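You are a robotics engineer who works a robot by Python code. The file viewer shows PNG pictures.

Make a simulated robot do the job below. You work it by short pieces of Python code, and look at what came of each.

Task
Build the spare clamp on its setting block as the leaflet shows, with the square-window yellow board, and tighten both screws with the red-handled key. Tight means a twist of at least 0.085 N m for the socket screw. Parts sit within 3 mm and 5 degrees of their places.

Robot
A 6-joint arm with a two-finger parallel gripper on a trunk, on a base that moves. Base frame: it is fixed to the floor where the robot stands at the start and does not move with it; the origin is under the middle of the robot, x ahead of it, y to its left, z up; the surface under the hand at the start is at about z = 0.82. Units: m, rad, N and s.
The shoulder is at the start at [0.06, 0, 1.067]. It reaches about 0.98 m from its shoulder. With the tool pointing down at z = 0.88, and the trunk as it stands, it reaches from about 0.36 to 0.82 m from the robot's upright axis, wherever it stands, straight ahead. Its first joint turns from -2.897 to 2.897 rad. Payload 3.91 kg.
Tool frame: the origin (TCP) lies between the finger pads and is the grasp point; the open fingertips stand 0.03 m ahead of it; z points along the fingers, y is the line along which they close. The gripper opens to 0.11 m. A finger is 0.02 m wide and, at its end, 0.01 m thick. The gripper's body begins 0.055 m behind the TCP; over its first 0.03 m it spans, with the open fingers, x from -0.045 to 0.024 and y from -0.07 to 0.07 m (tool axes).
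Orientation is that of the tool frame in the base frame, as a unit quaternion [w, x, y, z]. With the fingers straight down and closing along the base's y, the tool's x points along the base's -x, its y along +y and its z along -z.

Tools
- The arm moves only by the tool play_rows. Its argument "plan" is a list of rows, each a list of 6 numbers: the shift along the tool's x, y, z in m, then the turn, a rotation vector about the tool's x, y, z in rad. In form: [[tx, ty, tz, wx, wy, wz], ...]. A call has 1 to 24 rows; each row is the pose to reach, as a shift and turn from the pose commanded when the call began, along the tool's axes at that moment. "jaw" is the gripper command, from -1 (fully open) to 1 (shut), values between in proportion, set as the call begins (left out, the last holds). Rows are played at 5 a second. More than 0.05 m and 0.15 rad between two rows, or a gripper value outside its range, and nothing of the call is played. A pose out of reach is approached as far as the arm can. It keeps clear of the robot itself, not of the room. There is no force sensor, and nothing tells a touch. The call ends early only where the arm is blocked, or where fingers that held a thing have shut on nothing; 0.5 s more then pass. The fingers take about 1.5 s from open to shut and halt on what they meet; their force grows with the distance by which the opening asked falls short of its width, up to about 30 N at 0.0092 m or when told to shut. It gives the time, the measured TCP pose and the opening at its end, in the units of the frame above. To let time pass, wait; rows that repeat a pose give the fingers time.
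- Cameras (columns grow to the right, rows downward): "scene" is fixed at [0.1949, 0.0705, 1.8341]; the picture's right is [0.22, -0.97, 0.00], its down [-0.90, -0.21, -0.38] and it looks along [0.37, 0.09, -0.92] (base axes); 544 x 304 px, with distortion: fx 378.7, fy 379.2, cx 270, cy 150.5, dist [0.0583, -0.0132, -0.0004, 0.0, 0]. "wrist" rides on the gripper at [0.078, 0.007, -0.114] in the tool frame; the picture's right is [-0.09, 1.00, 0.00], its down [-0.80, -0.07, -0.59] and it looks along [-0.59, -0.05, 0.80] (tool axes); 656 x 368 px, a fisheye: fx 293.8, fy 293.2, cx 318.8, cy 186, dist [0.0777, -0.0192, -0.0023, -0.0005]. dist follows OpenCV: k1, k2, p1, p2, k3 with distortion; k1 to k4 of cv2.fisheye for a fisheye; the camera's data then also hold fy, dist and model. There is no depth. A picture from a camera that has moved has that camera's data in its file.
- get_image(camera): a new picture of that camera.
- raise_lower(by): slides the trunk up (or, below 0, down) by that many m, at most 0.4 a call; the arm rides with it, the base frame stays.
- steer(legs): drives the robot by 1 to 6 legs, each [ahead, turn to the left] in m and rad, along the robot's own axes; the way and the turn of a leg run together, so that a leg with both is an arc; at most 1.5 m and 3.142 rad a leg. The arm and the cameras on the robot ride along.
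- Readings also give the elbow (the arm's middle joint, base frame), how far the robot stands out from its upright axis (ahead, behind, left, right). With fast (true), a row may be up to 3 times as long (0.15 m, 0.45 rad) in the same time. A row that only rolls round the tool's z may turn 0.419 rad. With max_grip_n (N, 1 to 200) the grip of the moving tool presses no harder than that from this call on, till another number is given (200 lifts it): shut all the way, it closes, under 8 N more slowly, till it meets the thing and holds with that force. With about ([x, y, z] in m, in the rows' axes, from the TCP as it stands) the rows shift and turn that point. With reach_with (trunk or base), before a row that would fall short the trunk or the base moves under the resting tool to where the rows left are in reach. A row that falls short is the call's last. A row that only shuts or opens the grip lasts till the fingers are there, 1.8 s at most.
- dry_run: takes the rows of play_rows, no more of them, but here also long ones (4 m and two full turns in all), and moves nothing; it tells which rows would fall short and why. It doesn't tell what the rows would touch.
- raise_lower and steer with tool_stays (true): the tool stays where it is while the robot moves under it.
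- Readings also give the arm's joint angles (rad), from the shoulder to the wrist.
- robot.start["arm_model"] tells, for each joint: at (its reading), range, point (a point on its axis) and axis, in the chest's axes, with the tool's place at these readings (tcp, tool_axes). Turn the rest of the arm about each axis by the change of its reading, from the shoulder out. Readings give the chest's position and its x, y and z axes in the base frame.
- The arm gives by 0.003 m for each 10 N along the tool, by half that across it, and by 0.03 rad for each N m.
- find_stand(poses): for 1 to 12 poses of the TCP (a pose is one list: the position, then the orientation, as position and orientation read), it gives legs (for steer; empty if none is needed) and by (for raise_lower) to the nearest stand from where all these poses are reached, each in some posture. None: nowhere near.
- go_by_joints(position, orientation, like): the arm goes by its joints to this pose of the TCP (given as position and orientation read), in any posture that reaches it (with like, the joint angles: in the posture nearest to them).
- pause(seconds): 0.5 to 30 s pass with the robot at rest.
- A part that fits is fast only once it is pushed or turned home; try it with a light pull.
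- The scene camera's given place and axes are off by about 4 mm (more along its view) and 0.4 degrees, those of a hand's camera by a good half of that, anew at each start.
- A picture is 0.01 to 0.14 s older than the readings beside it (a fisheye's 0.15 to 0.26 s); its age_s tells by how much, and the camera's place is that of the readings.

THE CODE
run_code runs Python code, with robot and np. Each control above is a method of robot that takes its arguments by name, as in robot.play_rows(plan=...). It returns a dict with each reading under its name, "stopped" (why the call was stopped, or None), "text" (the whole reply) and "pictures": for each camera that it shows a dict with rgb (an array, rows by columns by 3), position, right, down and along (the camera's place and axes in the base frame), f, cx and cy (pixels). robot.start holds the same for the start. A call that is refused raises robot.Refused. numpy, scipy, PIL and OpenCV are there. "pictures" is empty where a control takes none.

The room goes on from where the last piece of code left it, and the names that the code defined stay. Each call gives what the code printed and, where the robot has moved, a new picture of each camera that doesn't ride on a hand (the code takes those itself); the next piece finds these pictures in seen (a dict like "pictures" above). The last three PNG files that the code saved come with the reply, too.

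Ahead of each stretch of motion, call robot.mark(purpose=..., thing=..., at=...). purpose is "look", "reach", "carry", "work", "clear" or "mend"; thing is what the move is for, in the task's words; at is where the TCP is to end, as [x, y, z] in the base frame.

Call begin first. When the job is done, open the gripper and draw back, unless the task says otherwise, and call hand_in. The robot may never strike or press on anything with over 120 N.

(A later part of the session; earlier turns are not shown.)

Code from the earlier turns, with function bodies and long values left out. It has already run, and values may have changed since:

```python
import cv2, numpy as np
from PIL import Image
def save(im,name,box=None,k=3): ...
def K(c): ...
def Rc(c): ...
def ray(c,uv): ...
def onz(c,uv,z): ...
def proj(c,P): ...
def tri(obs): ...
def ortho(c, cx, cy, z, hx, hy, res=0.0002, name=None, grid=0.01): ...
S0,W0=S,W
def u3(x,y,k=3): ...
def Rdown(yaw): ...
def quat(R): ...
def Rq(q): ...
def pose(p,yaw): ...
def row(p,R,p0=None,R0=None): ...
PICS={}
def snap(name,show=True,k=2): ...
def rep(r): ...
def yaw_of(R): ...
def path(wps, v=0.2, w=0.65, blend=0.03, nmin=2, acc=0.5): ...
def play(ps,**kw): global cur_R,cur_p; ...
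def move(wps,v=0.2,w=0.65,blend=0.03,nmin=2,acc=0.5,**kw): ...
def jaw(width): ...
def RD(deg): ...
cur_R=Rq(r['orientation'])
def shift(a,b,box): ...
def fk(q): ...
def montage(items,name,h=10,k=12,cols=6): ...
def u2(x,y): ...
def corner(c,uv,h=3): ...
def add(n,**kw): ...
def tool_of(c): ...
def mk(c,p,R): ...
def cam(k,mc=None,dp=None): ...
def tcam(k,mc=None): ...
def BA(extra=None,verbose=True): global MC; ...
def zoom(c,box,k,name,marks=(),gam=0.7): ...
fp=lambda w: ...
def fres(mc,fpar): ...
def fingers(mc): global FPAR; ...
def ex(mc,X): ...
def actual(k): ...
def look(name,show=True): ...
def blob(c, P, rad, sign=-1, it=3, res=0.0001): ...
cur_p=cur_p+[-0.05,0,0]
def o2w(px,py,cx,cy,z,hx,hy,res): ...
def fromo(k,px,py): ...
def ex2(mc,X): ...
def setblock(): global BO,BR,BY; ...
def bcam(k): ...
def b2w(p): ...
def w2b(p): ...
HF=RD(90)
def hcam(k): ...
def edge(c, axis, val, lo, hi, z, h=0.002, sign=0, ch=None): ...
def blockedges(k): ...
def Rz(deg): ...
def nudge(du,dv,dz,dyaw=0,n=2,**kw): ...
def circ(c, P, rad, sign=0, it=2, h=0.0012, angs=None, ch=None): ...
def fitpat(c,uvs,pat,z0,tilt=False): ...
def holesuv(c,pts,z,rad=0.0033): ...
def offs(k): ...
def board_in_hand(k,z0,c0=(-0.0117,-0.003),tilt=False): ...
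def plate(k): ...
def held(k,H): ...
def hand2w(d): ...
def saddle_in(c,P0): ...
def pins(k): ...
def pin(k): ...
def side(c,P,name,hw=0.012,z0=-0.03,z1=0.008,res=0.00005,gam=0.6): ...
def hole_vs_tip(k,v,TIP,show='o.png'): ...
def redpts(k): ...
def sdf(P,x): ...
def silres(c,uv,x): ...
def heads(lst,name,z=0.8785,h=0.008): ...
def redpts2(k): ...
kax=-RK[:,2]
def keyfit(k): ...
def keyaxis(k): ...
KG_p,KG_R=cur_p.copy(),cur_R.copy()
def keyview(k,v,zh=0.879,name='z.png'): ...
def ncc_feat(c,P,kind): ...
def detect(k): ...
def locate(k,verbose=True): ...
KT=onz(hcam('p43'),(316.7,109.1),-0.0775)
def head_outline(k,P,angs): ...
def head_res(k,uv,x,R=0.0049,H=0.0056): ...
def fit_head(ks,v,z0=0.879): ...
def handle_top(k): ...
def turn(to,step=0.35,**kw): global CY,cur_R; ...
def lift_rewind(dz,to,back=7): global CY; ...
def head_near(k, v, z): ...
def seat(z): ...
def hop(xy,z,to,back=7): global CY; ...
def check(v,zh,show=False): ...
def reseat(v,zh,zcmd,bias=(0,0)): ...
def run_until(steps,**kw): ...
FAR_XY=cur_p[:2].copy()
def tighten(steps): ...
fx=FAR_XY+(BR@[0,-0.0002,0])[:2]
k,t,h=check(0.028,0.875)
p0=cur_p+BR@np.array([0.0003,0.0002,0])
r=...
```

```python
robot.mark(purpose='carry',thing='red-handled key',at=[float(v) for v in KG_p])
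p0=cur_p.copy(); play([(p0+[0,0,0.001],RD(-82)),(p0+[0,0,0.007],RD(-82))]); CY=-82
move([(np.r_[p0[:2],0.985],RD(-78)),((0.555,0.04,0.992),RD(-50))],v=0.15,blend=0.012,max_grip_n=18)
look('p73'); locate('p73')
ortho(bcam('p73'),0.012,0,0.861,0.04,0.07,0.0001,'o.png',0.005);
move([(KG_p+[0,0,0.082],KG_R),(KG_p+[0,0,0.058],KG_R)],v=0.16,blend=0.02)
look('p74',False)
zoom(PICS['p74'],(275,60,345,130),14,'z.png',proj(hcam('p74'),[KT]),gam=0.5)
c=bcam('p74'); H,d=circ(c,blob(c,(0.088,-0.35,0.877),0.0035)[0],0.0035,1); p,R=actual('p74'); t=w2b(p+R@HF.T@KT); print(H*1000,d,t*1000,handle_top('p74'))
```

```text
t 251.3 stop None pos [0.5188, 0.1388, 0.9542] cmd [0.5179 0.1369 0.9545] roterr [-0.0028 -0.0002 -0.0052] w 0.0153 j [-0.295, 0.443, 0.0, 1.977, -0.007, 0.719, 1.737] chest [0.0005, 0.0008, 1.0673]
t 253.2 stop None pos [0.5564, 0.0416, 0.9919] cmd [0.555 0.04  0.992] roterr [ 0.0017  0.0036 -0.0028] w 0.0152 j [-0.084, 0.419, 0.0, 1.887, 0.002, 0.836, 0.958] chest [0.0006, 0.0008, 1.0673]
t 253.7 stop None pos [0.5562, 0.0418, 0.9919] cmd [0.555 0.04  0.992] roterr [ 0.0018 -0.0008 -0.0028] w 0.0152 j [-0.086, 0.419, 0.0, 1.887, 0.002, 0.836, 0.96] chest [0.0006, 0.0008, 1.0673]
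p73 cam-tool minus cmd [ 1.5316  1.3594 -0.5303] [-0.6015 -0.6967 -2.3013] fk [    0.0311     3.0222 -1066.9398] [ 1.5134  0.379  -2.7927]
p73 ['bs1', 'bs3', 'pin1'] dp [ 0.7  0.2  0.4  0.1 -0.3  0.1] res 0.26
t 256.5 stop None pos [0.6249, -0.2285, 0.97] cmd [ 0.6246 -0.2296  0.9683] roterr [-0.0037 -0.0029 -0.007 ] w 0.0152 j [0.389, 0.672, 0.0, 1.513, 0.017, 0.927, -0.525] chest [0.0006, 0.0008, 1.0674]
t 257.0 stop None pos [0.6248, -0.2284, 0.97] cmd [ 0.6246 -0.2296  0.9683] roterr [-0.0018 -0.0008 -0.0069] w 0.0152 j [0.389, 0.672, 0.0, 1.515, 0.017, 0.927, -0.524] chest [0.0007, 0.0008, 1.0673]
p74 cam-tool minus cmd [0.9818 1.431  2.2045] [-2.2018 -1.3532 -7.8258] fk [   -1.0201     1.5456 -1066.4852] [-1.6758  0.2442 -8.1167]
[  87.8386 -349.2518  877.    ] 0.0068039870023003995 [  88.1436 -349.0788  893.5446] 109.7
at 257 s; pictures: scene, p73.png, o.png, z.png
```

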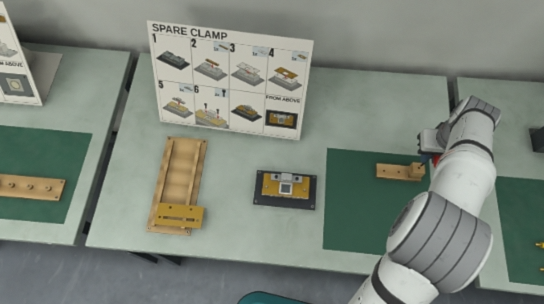

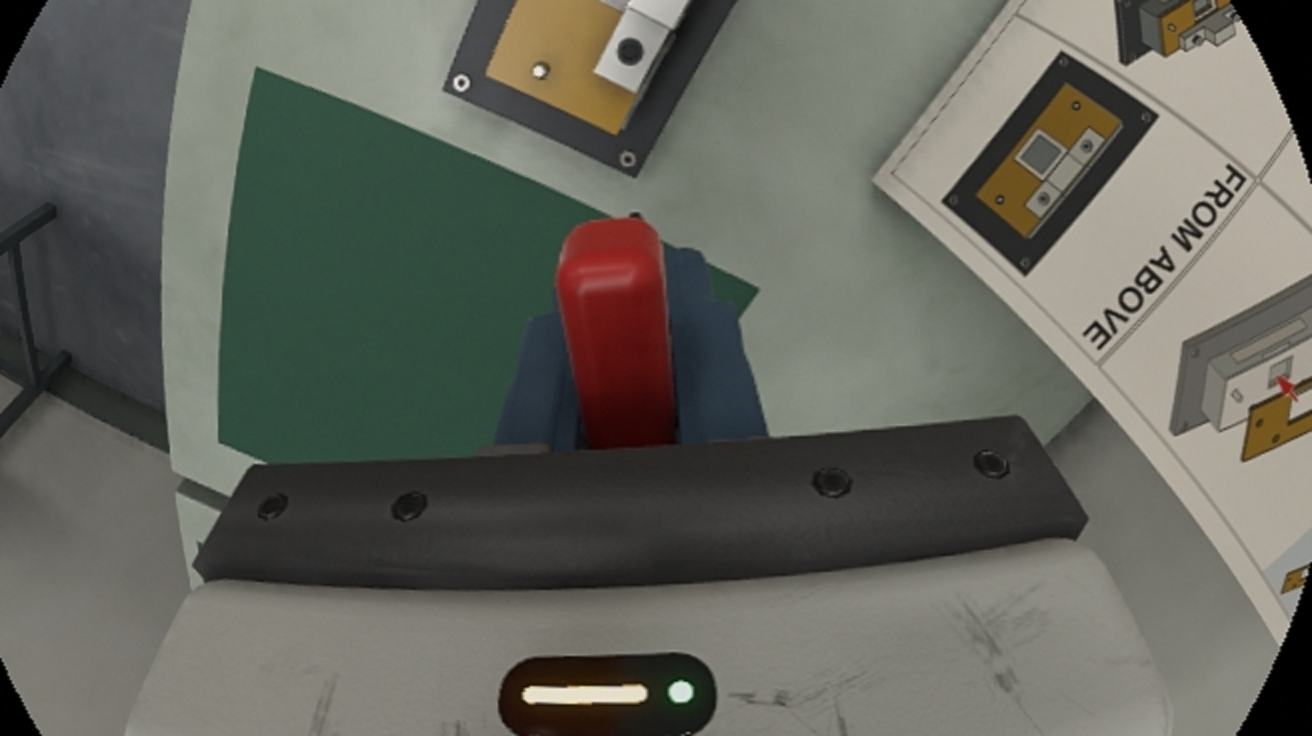

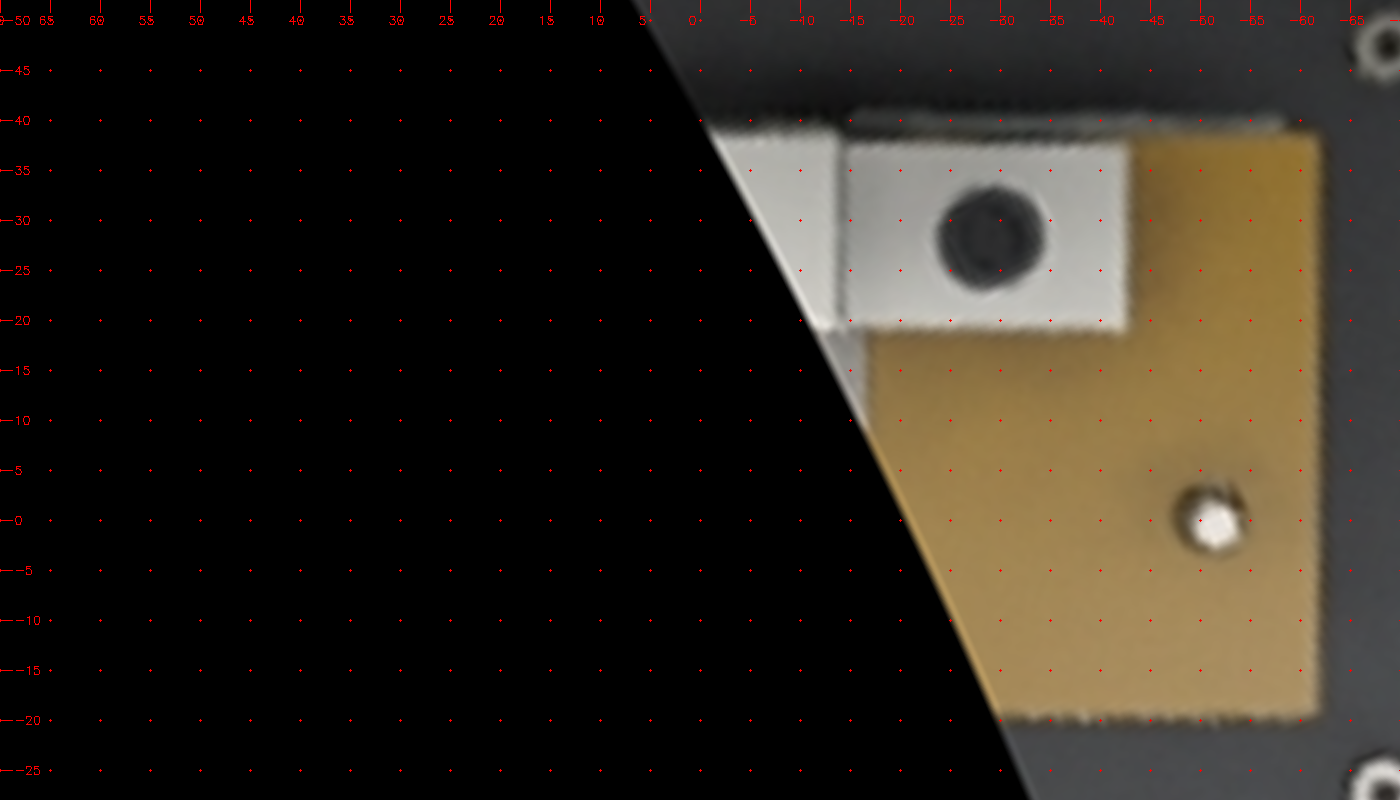

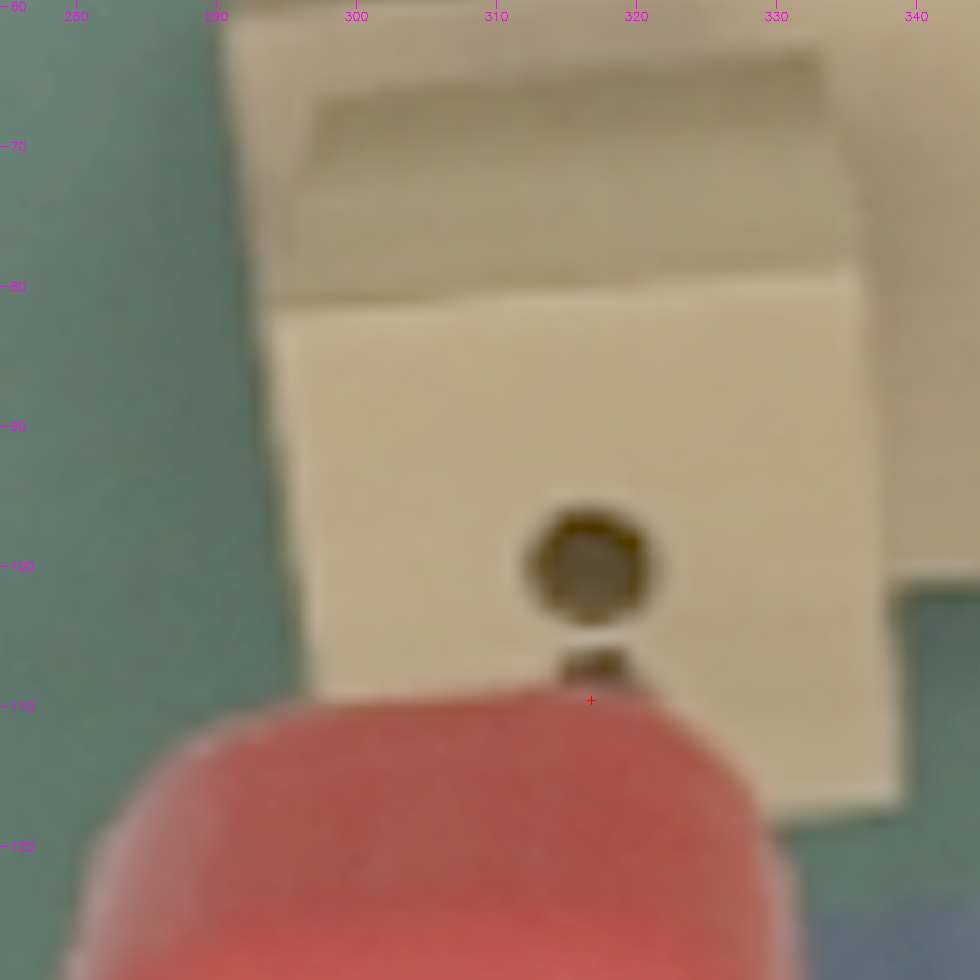

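```python
p0=cur_p+BR@np.array([-0.0004,-0.0004,0])
r=move([(p0-[0,0,0.021],cur_R)],v=0.04)
if r['position'][2]-cur_p[2]<0.0025:
    move([(np.r_[p0[:2]+(BR@[0.0003,0,0])[:2],KG_p[2]],cur_R)],v=0.05)
look('p75'); print(handle_top('p75')); keyaxis('p75');
```

```text
t 258.5 stop None pos [0.6249, -0.2288, 0.948] cmd [ 0.6243 -0.23    0.9473] roterr [-0.0018 -0.0008 -0.0069] w 0.0152 j [0.389, 0.698, 0.0, 1.529, 0.017, 0.885, -0.525] chest [0.0006, 0.0008, 1.0673]
t 260.1 stop None pos [0.6246, -0.2286, 0.9093] cmd [ 0.6246 -0.23    0.9103] roterr [-0.0036 -0.0049 -0.007 ] w 0.0152 j [0.391, 0.752, 0.0, 1.548, 0.021, 0.81, -0.529] chest [0.0009, 0.0009, 1.0673]
t 260.6 stop None pos [0.6246, -0.2287, 0.9093] cmd [ 0.6246 -0.23    0.9103] roterr [-0.0016 -0.0048 -0.0069] w 0.0152 j [0.391, 0.752, 0.0, 1.546, 0.021, 0.81, -0.529] chest [0.0009, 0.0009, 1.0673]
p75 cam-tool minus cmd [ 0.6788  0.9267 -1.7322] [-1.5784 -4.5444 -6.3827] fk [   -0.1771     0.6664 -1066.3769] [-2.4861 -5.9571 -9.3656]
109.55
p75 axis minus hole [ 1.8505 -0.0253] z 0.908566431321932
at 261 s; pictures: scene, p75.png
```

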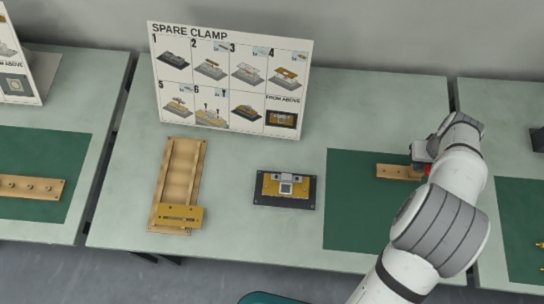

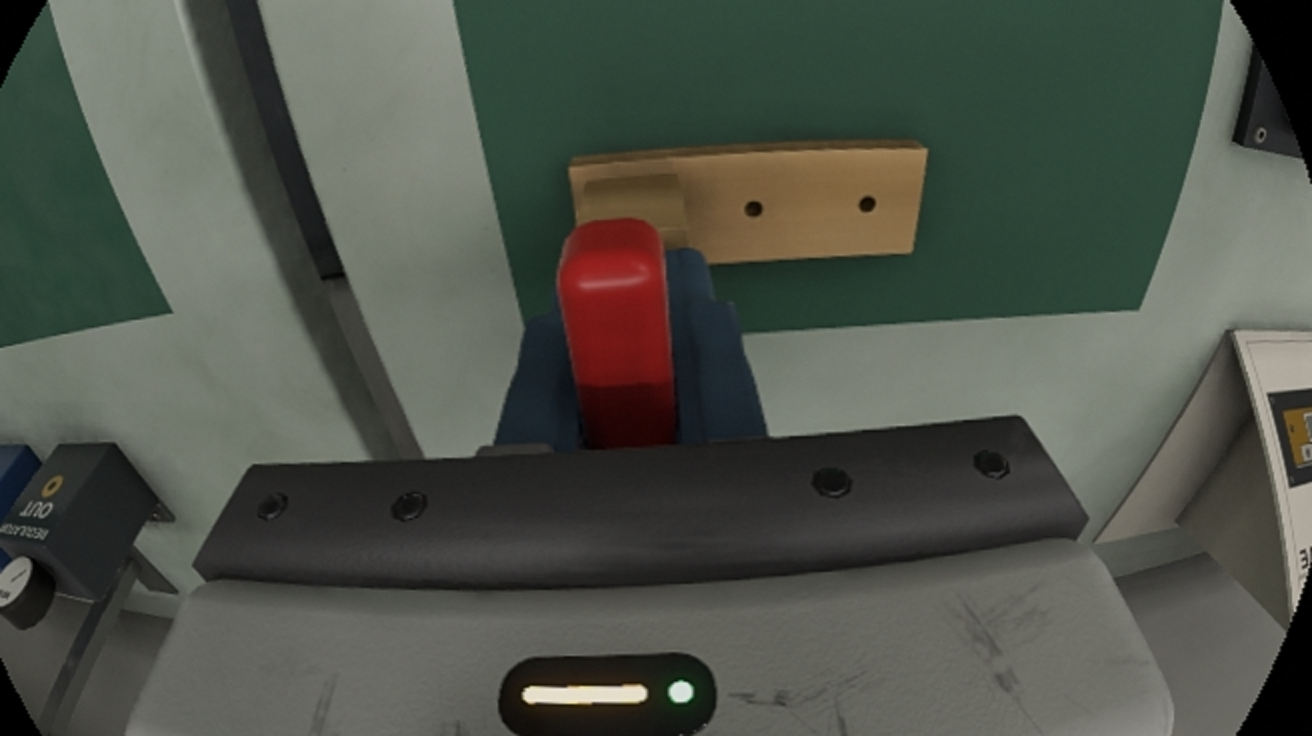

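```python
robot.mark(purpose='clear',thing='red-handled key',at=[0.50,-0.22,1.06])
play([(cur_p,cur_R)],jaw=jaw(0.04))
move([(cur_p+kax*0.11,cur_R),((0.50,-0.22,1.06),RD(5))],v=0.17,blend=0.03,jaw=-1)
look('p76'); locate('p76')
Sf=robot.get_image(camera='scene')['pictures']['scene']
Image.fromarray(cv2.resize(np.vstack([S0['rgb'][10:280,120:460],Sf['rgb'][10:280,120:460]]),None,fx=2.5,fy=2.5,interpolation=cv2.INTER_CUBIC)).save('s.png')
uv=proj(bcam('p76'),(0.012,0,0.86))[0].astype(int); zoom(PICS['p76'],(uv[0]-60,uv[1]-40,uv[0]+50,uv[1]+40),10,'z.png')
```

```text
t 261.4 stop None pos [0.6243, -0.2289, 0.9103] cmd [ 0.6246 -0.23    0.9103] roterr [-0.0016 -0.0048 -0.0069] w 0.0405 j [0.391, 0.75, 0.0, 1.548, 0.021, 0.81, -0.531] chest [0.0006, 0.0008, 1.0674]
t 263.8 stop None pos [0.4979, -0.2171, 1.06] cmd [ 0.5  -0.22  1.06] roterr [-0.0058 -0.0043 -0.0012] w 0.1098 j [0.459, 0.309, 0.0, 1.84, -0.003, 0.988, -0.545] chest [0.0005, 0.0008, 1.0673]
t 264.3 stop None pos [0.4983, -0.2172, 1.06] cmd [ 0.5  -0.22  1.06] roterr [-0.0058 -0.0043 -0.0012] w 0.1098 j [0.459, 0.311, 0.0, 1.838, -0.003, 0.99, -0.545] chest [0.0005, 0.0008, 1.0673]
p76 cam-tool minus cmd [-0.2966  2.0395  0.2744] [-4.6077 -0.938   0.7252] fk [   -1.534     2.702 -1066.134] [-3.3611 -1.4008  0.2829]
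p76 ['bs1', 'bs3', 'pin1'] dp [ 0.8  0.1  0.   0.3 -0.3 -0.2] res 0.19
at 264 s; pictures: scene, p76.png, s.png, z.png
```

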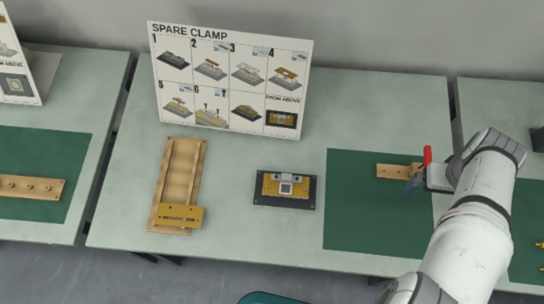

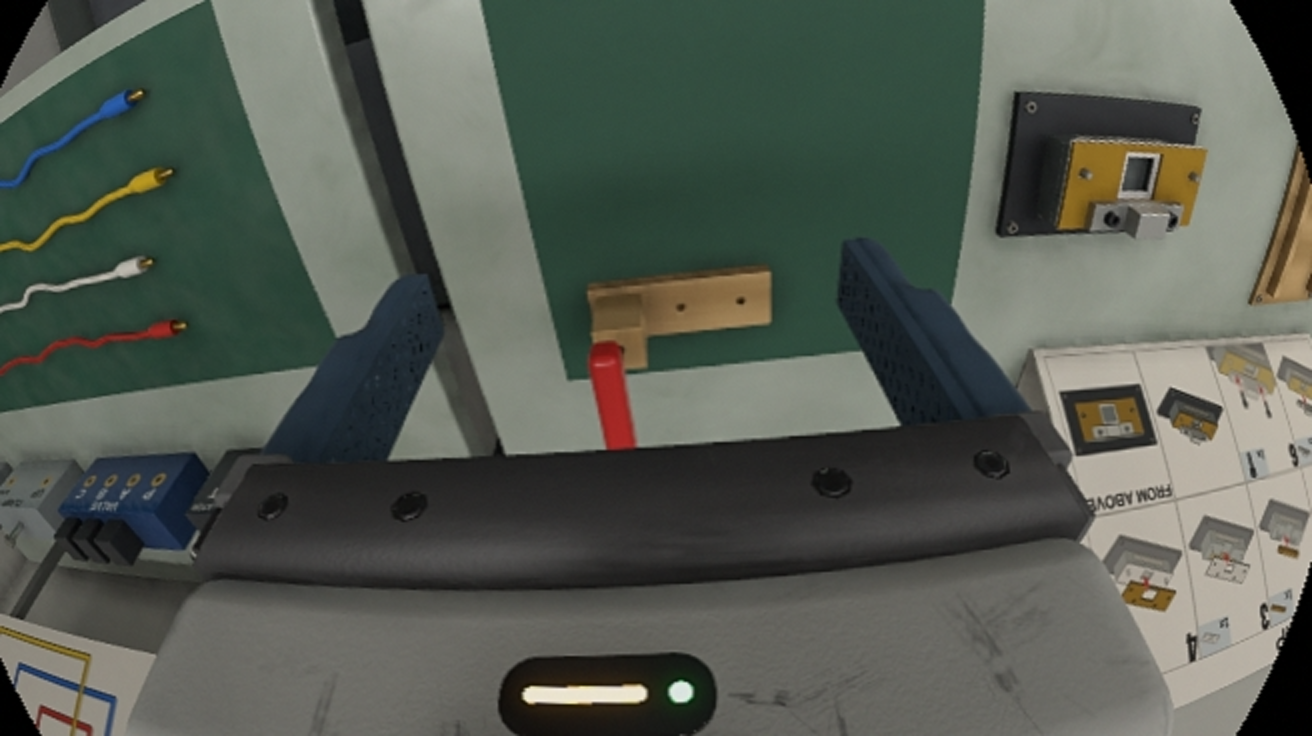

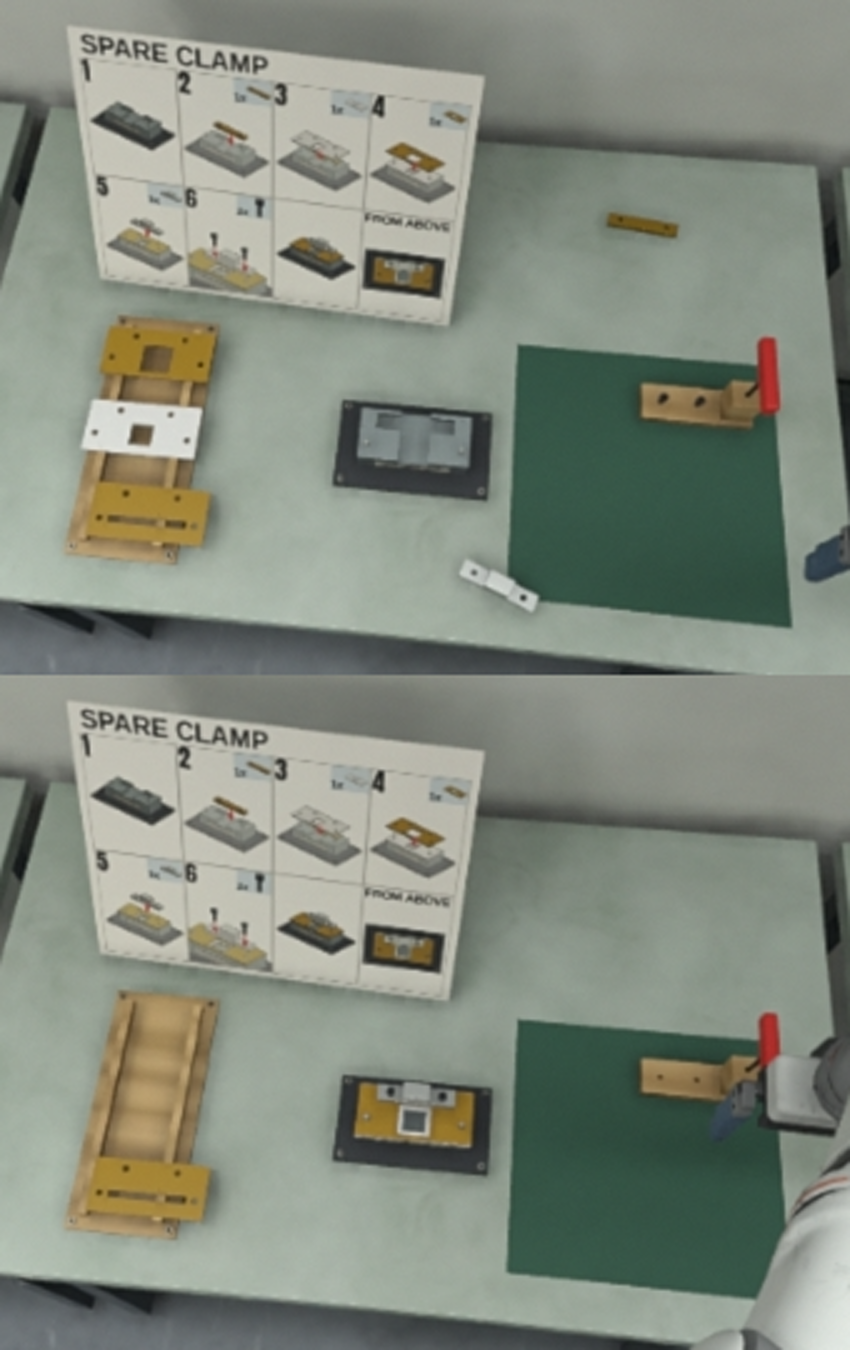

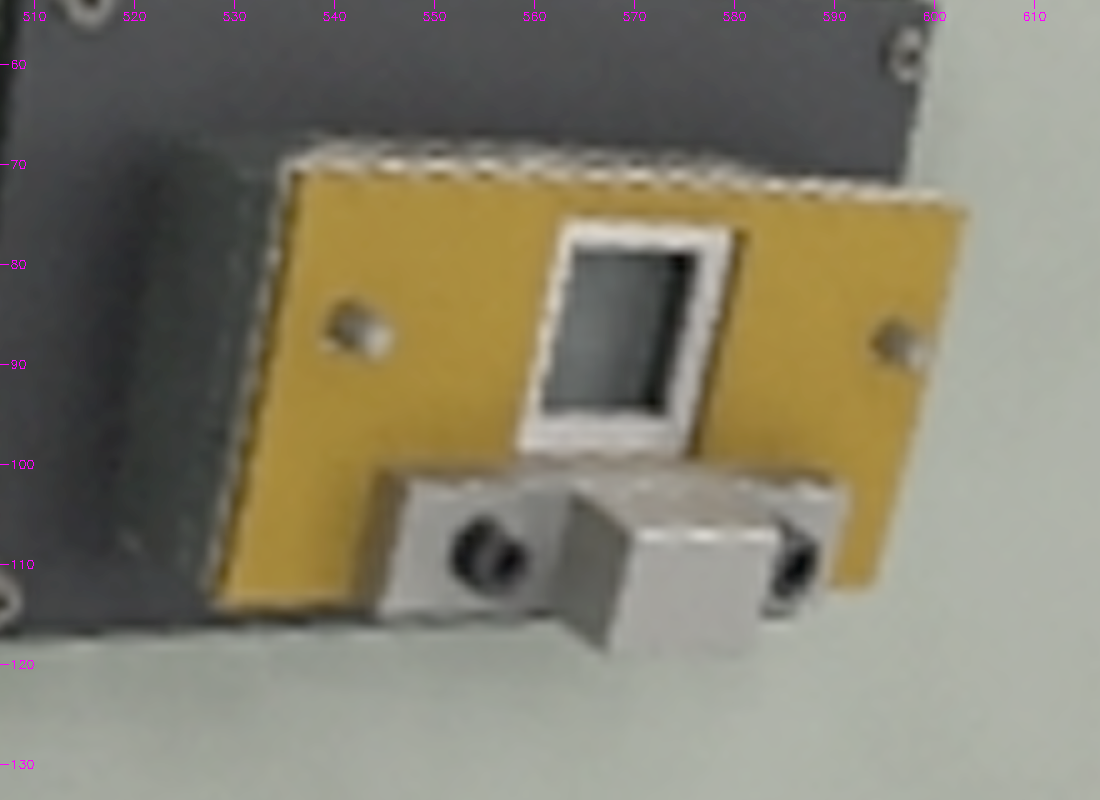

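Request:
hand_in()

```text
Handed in.
```

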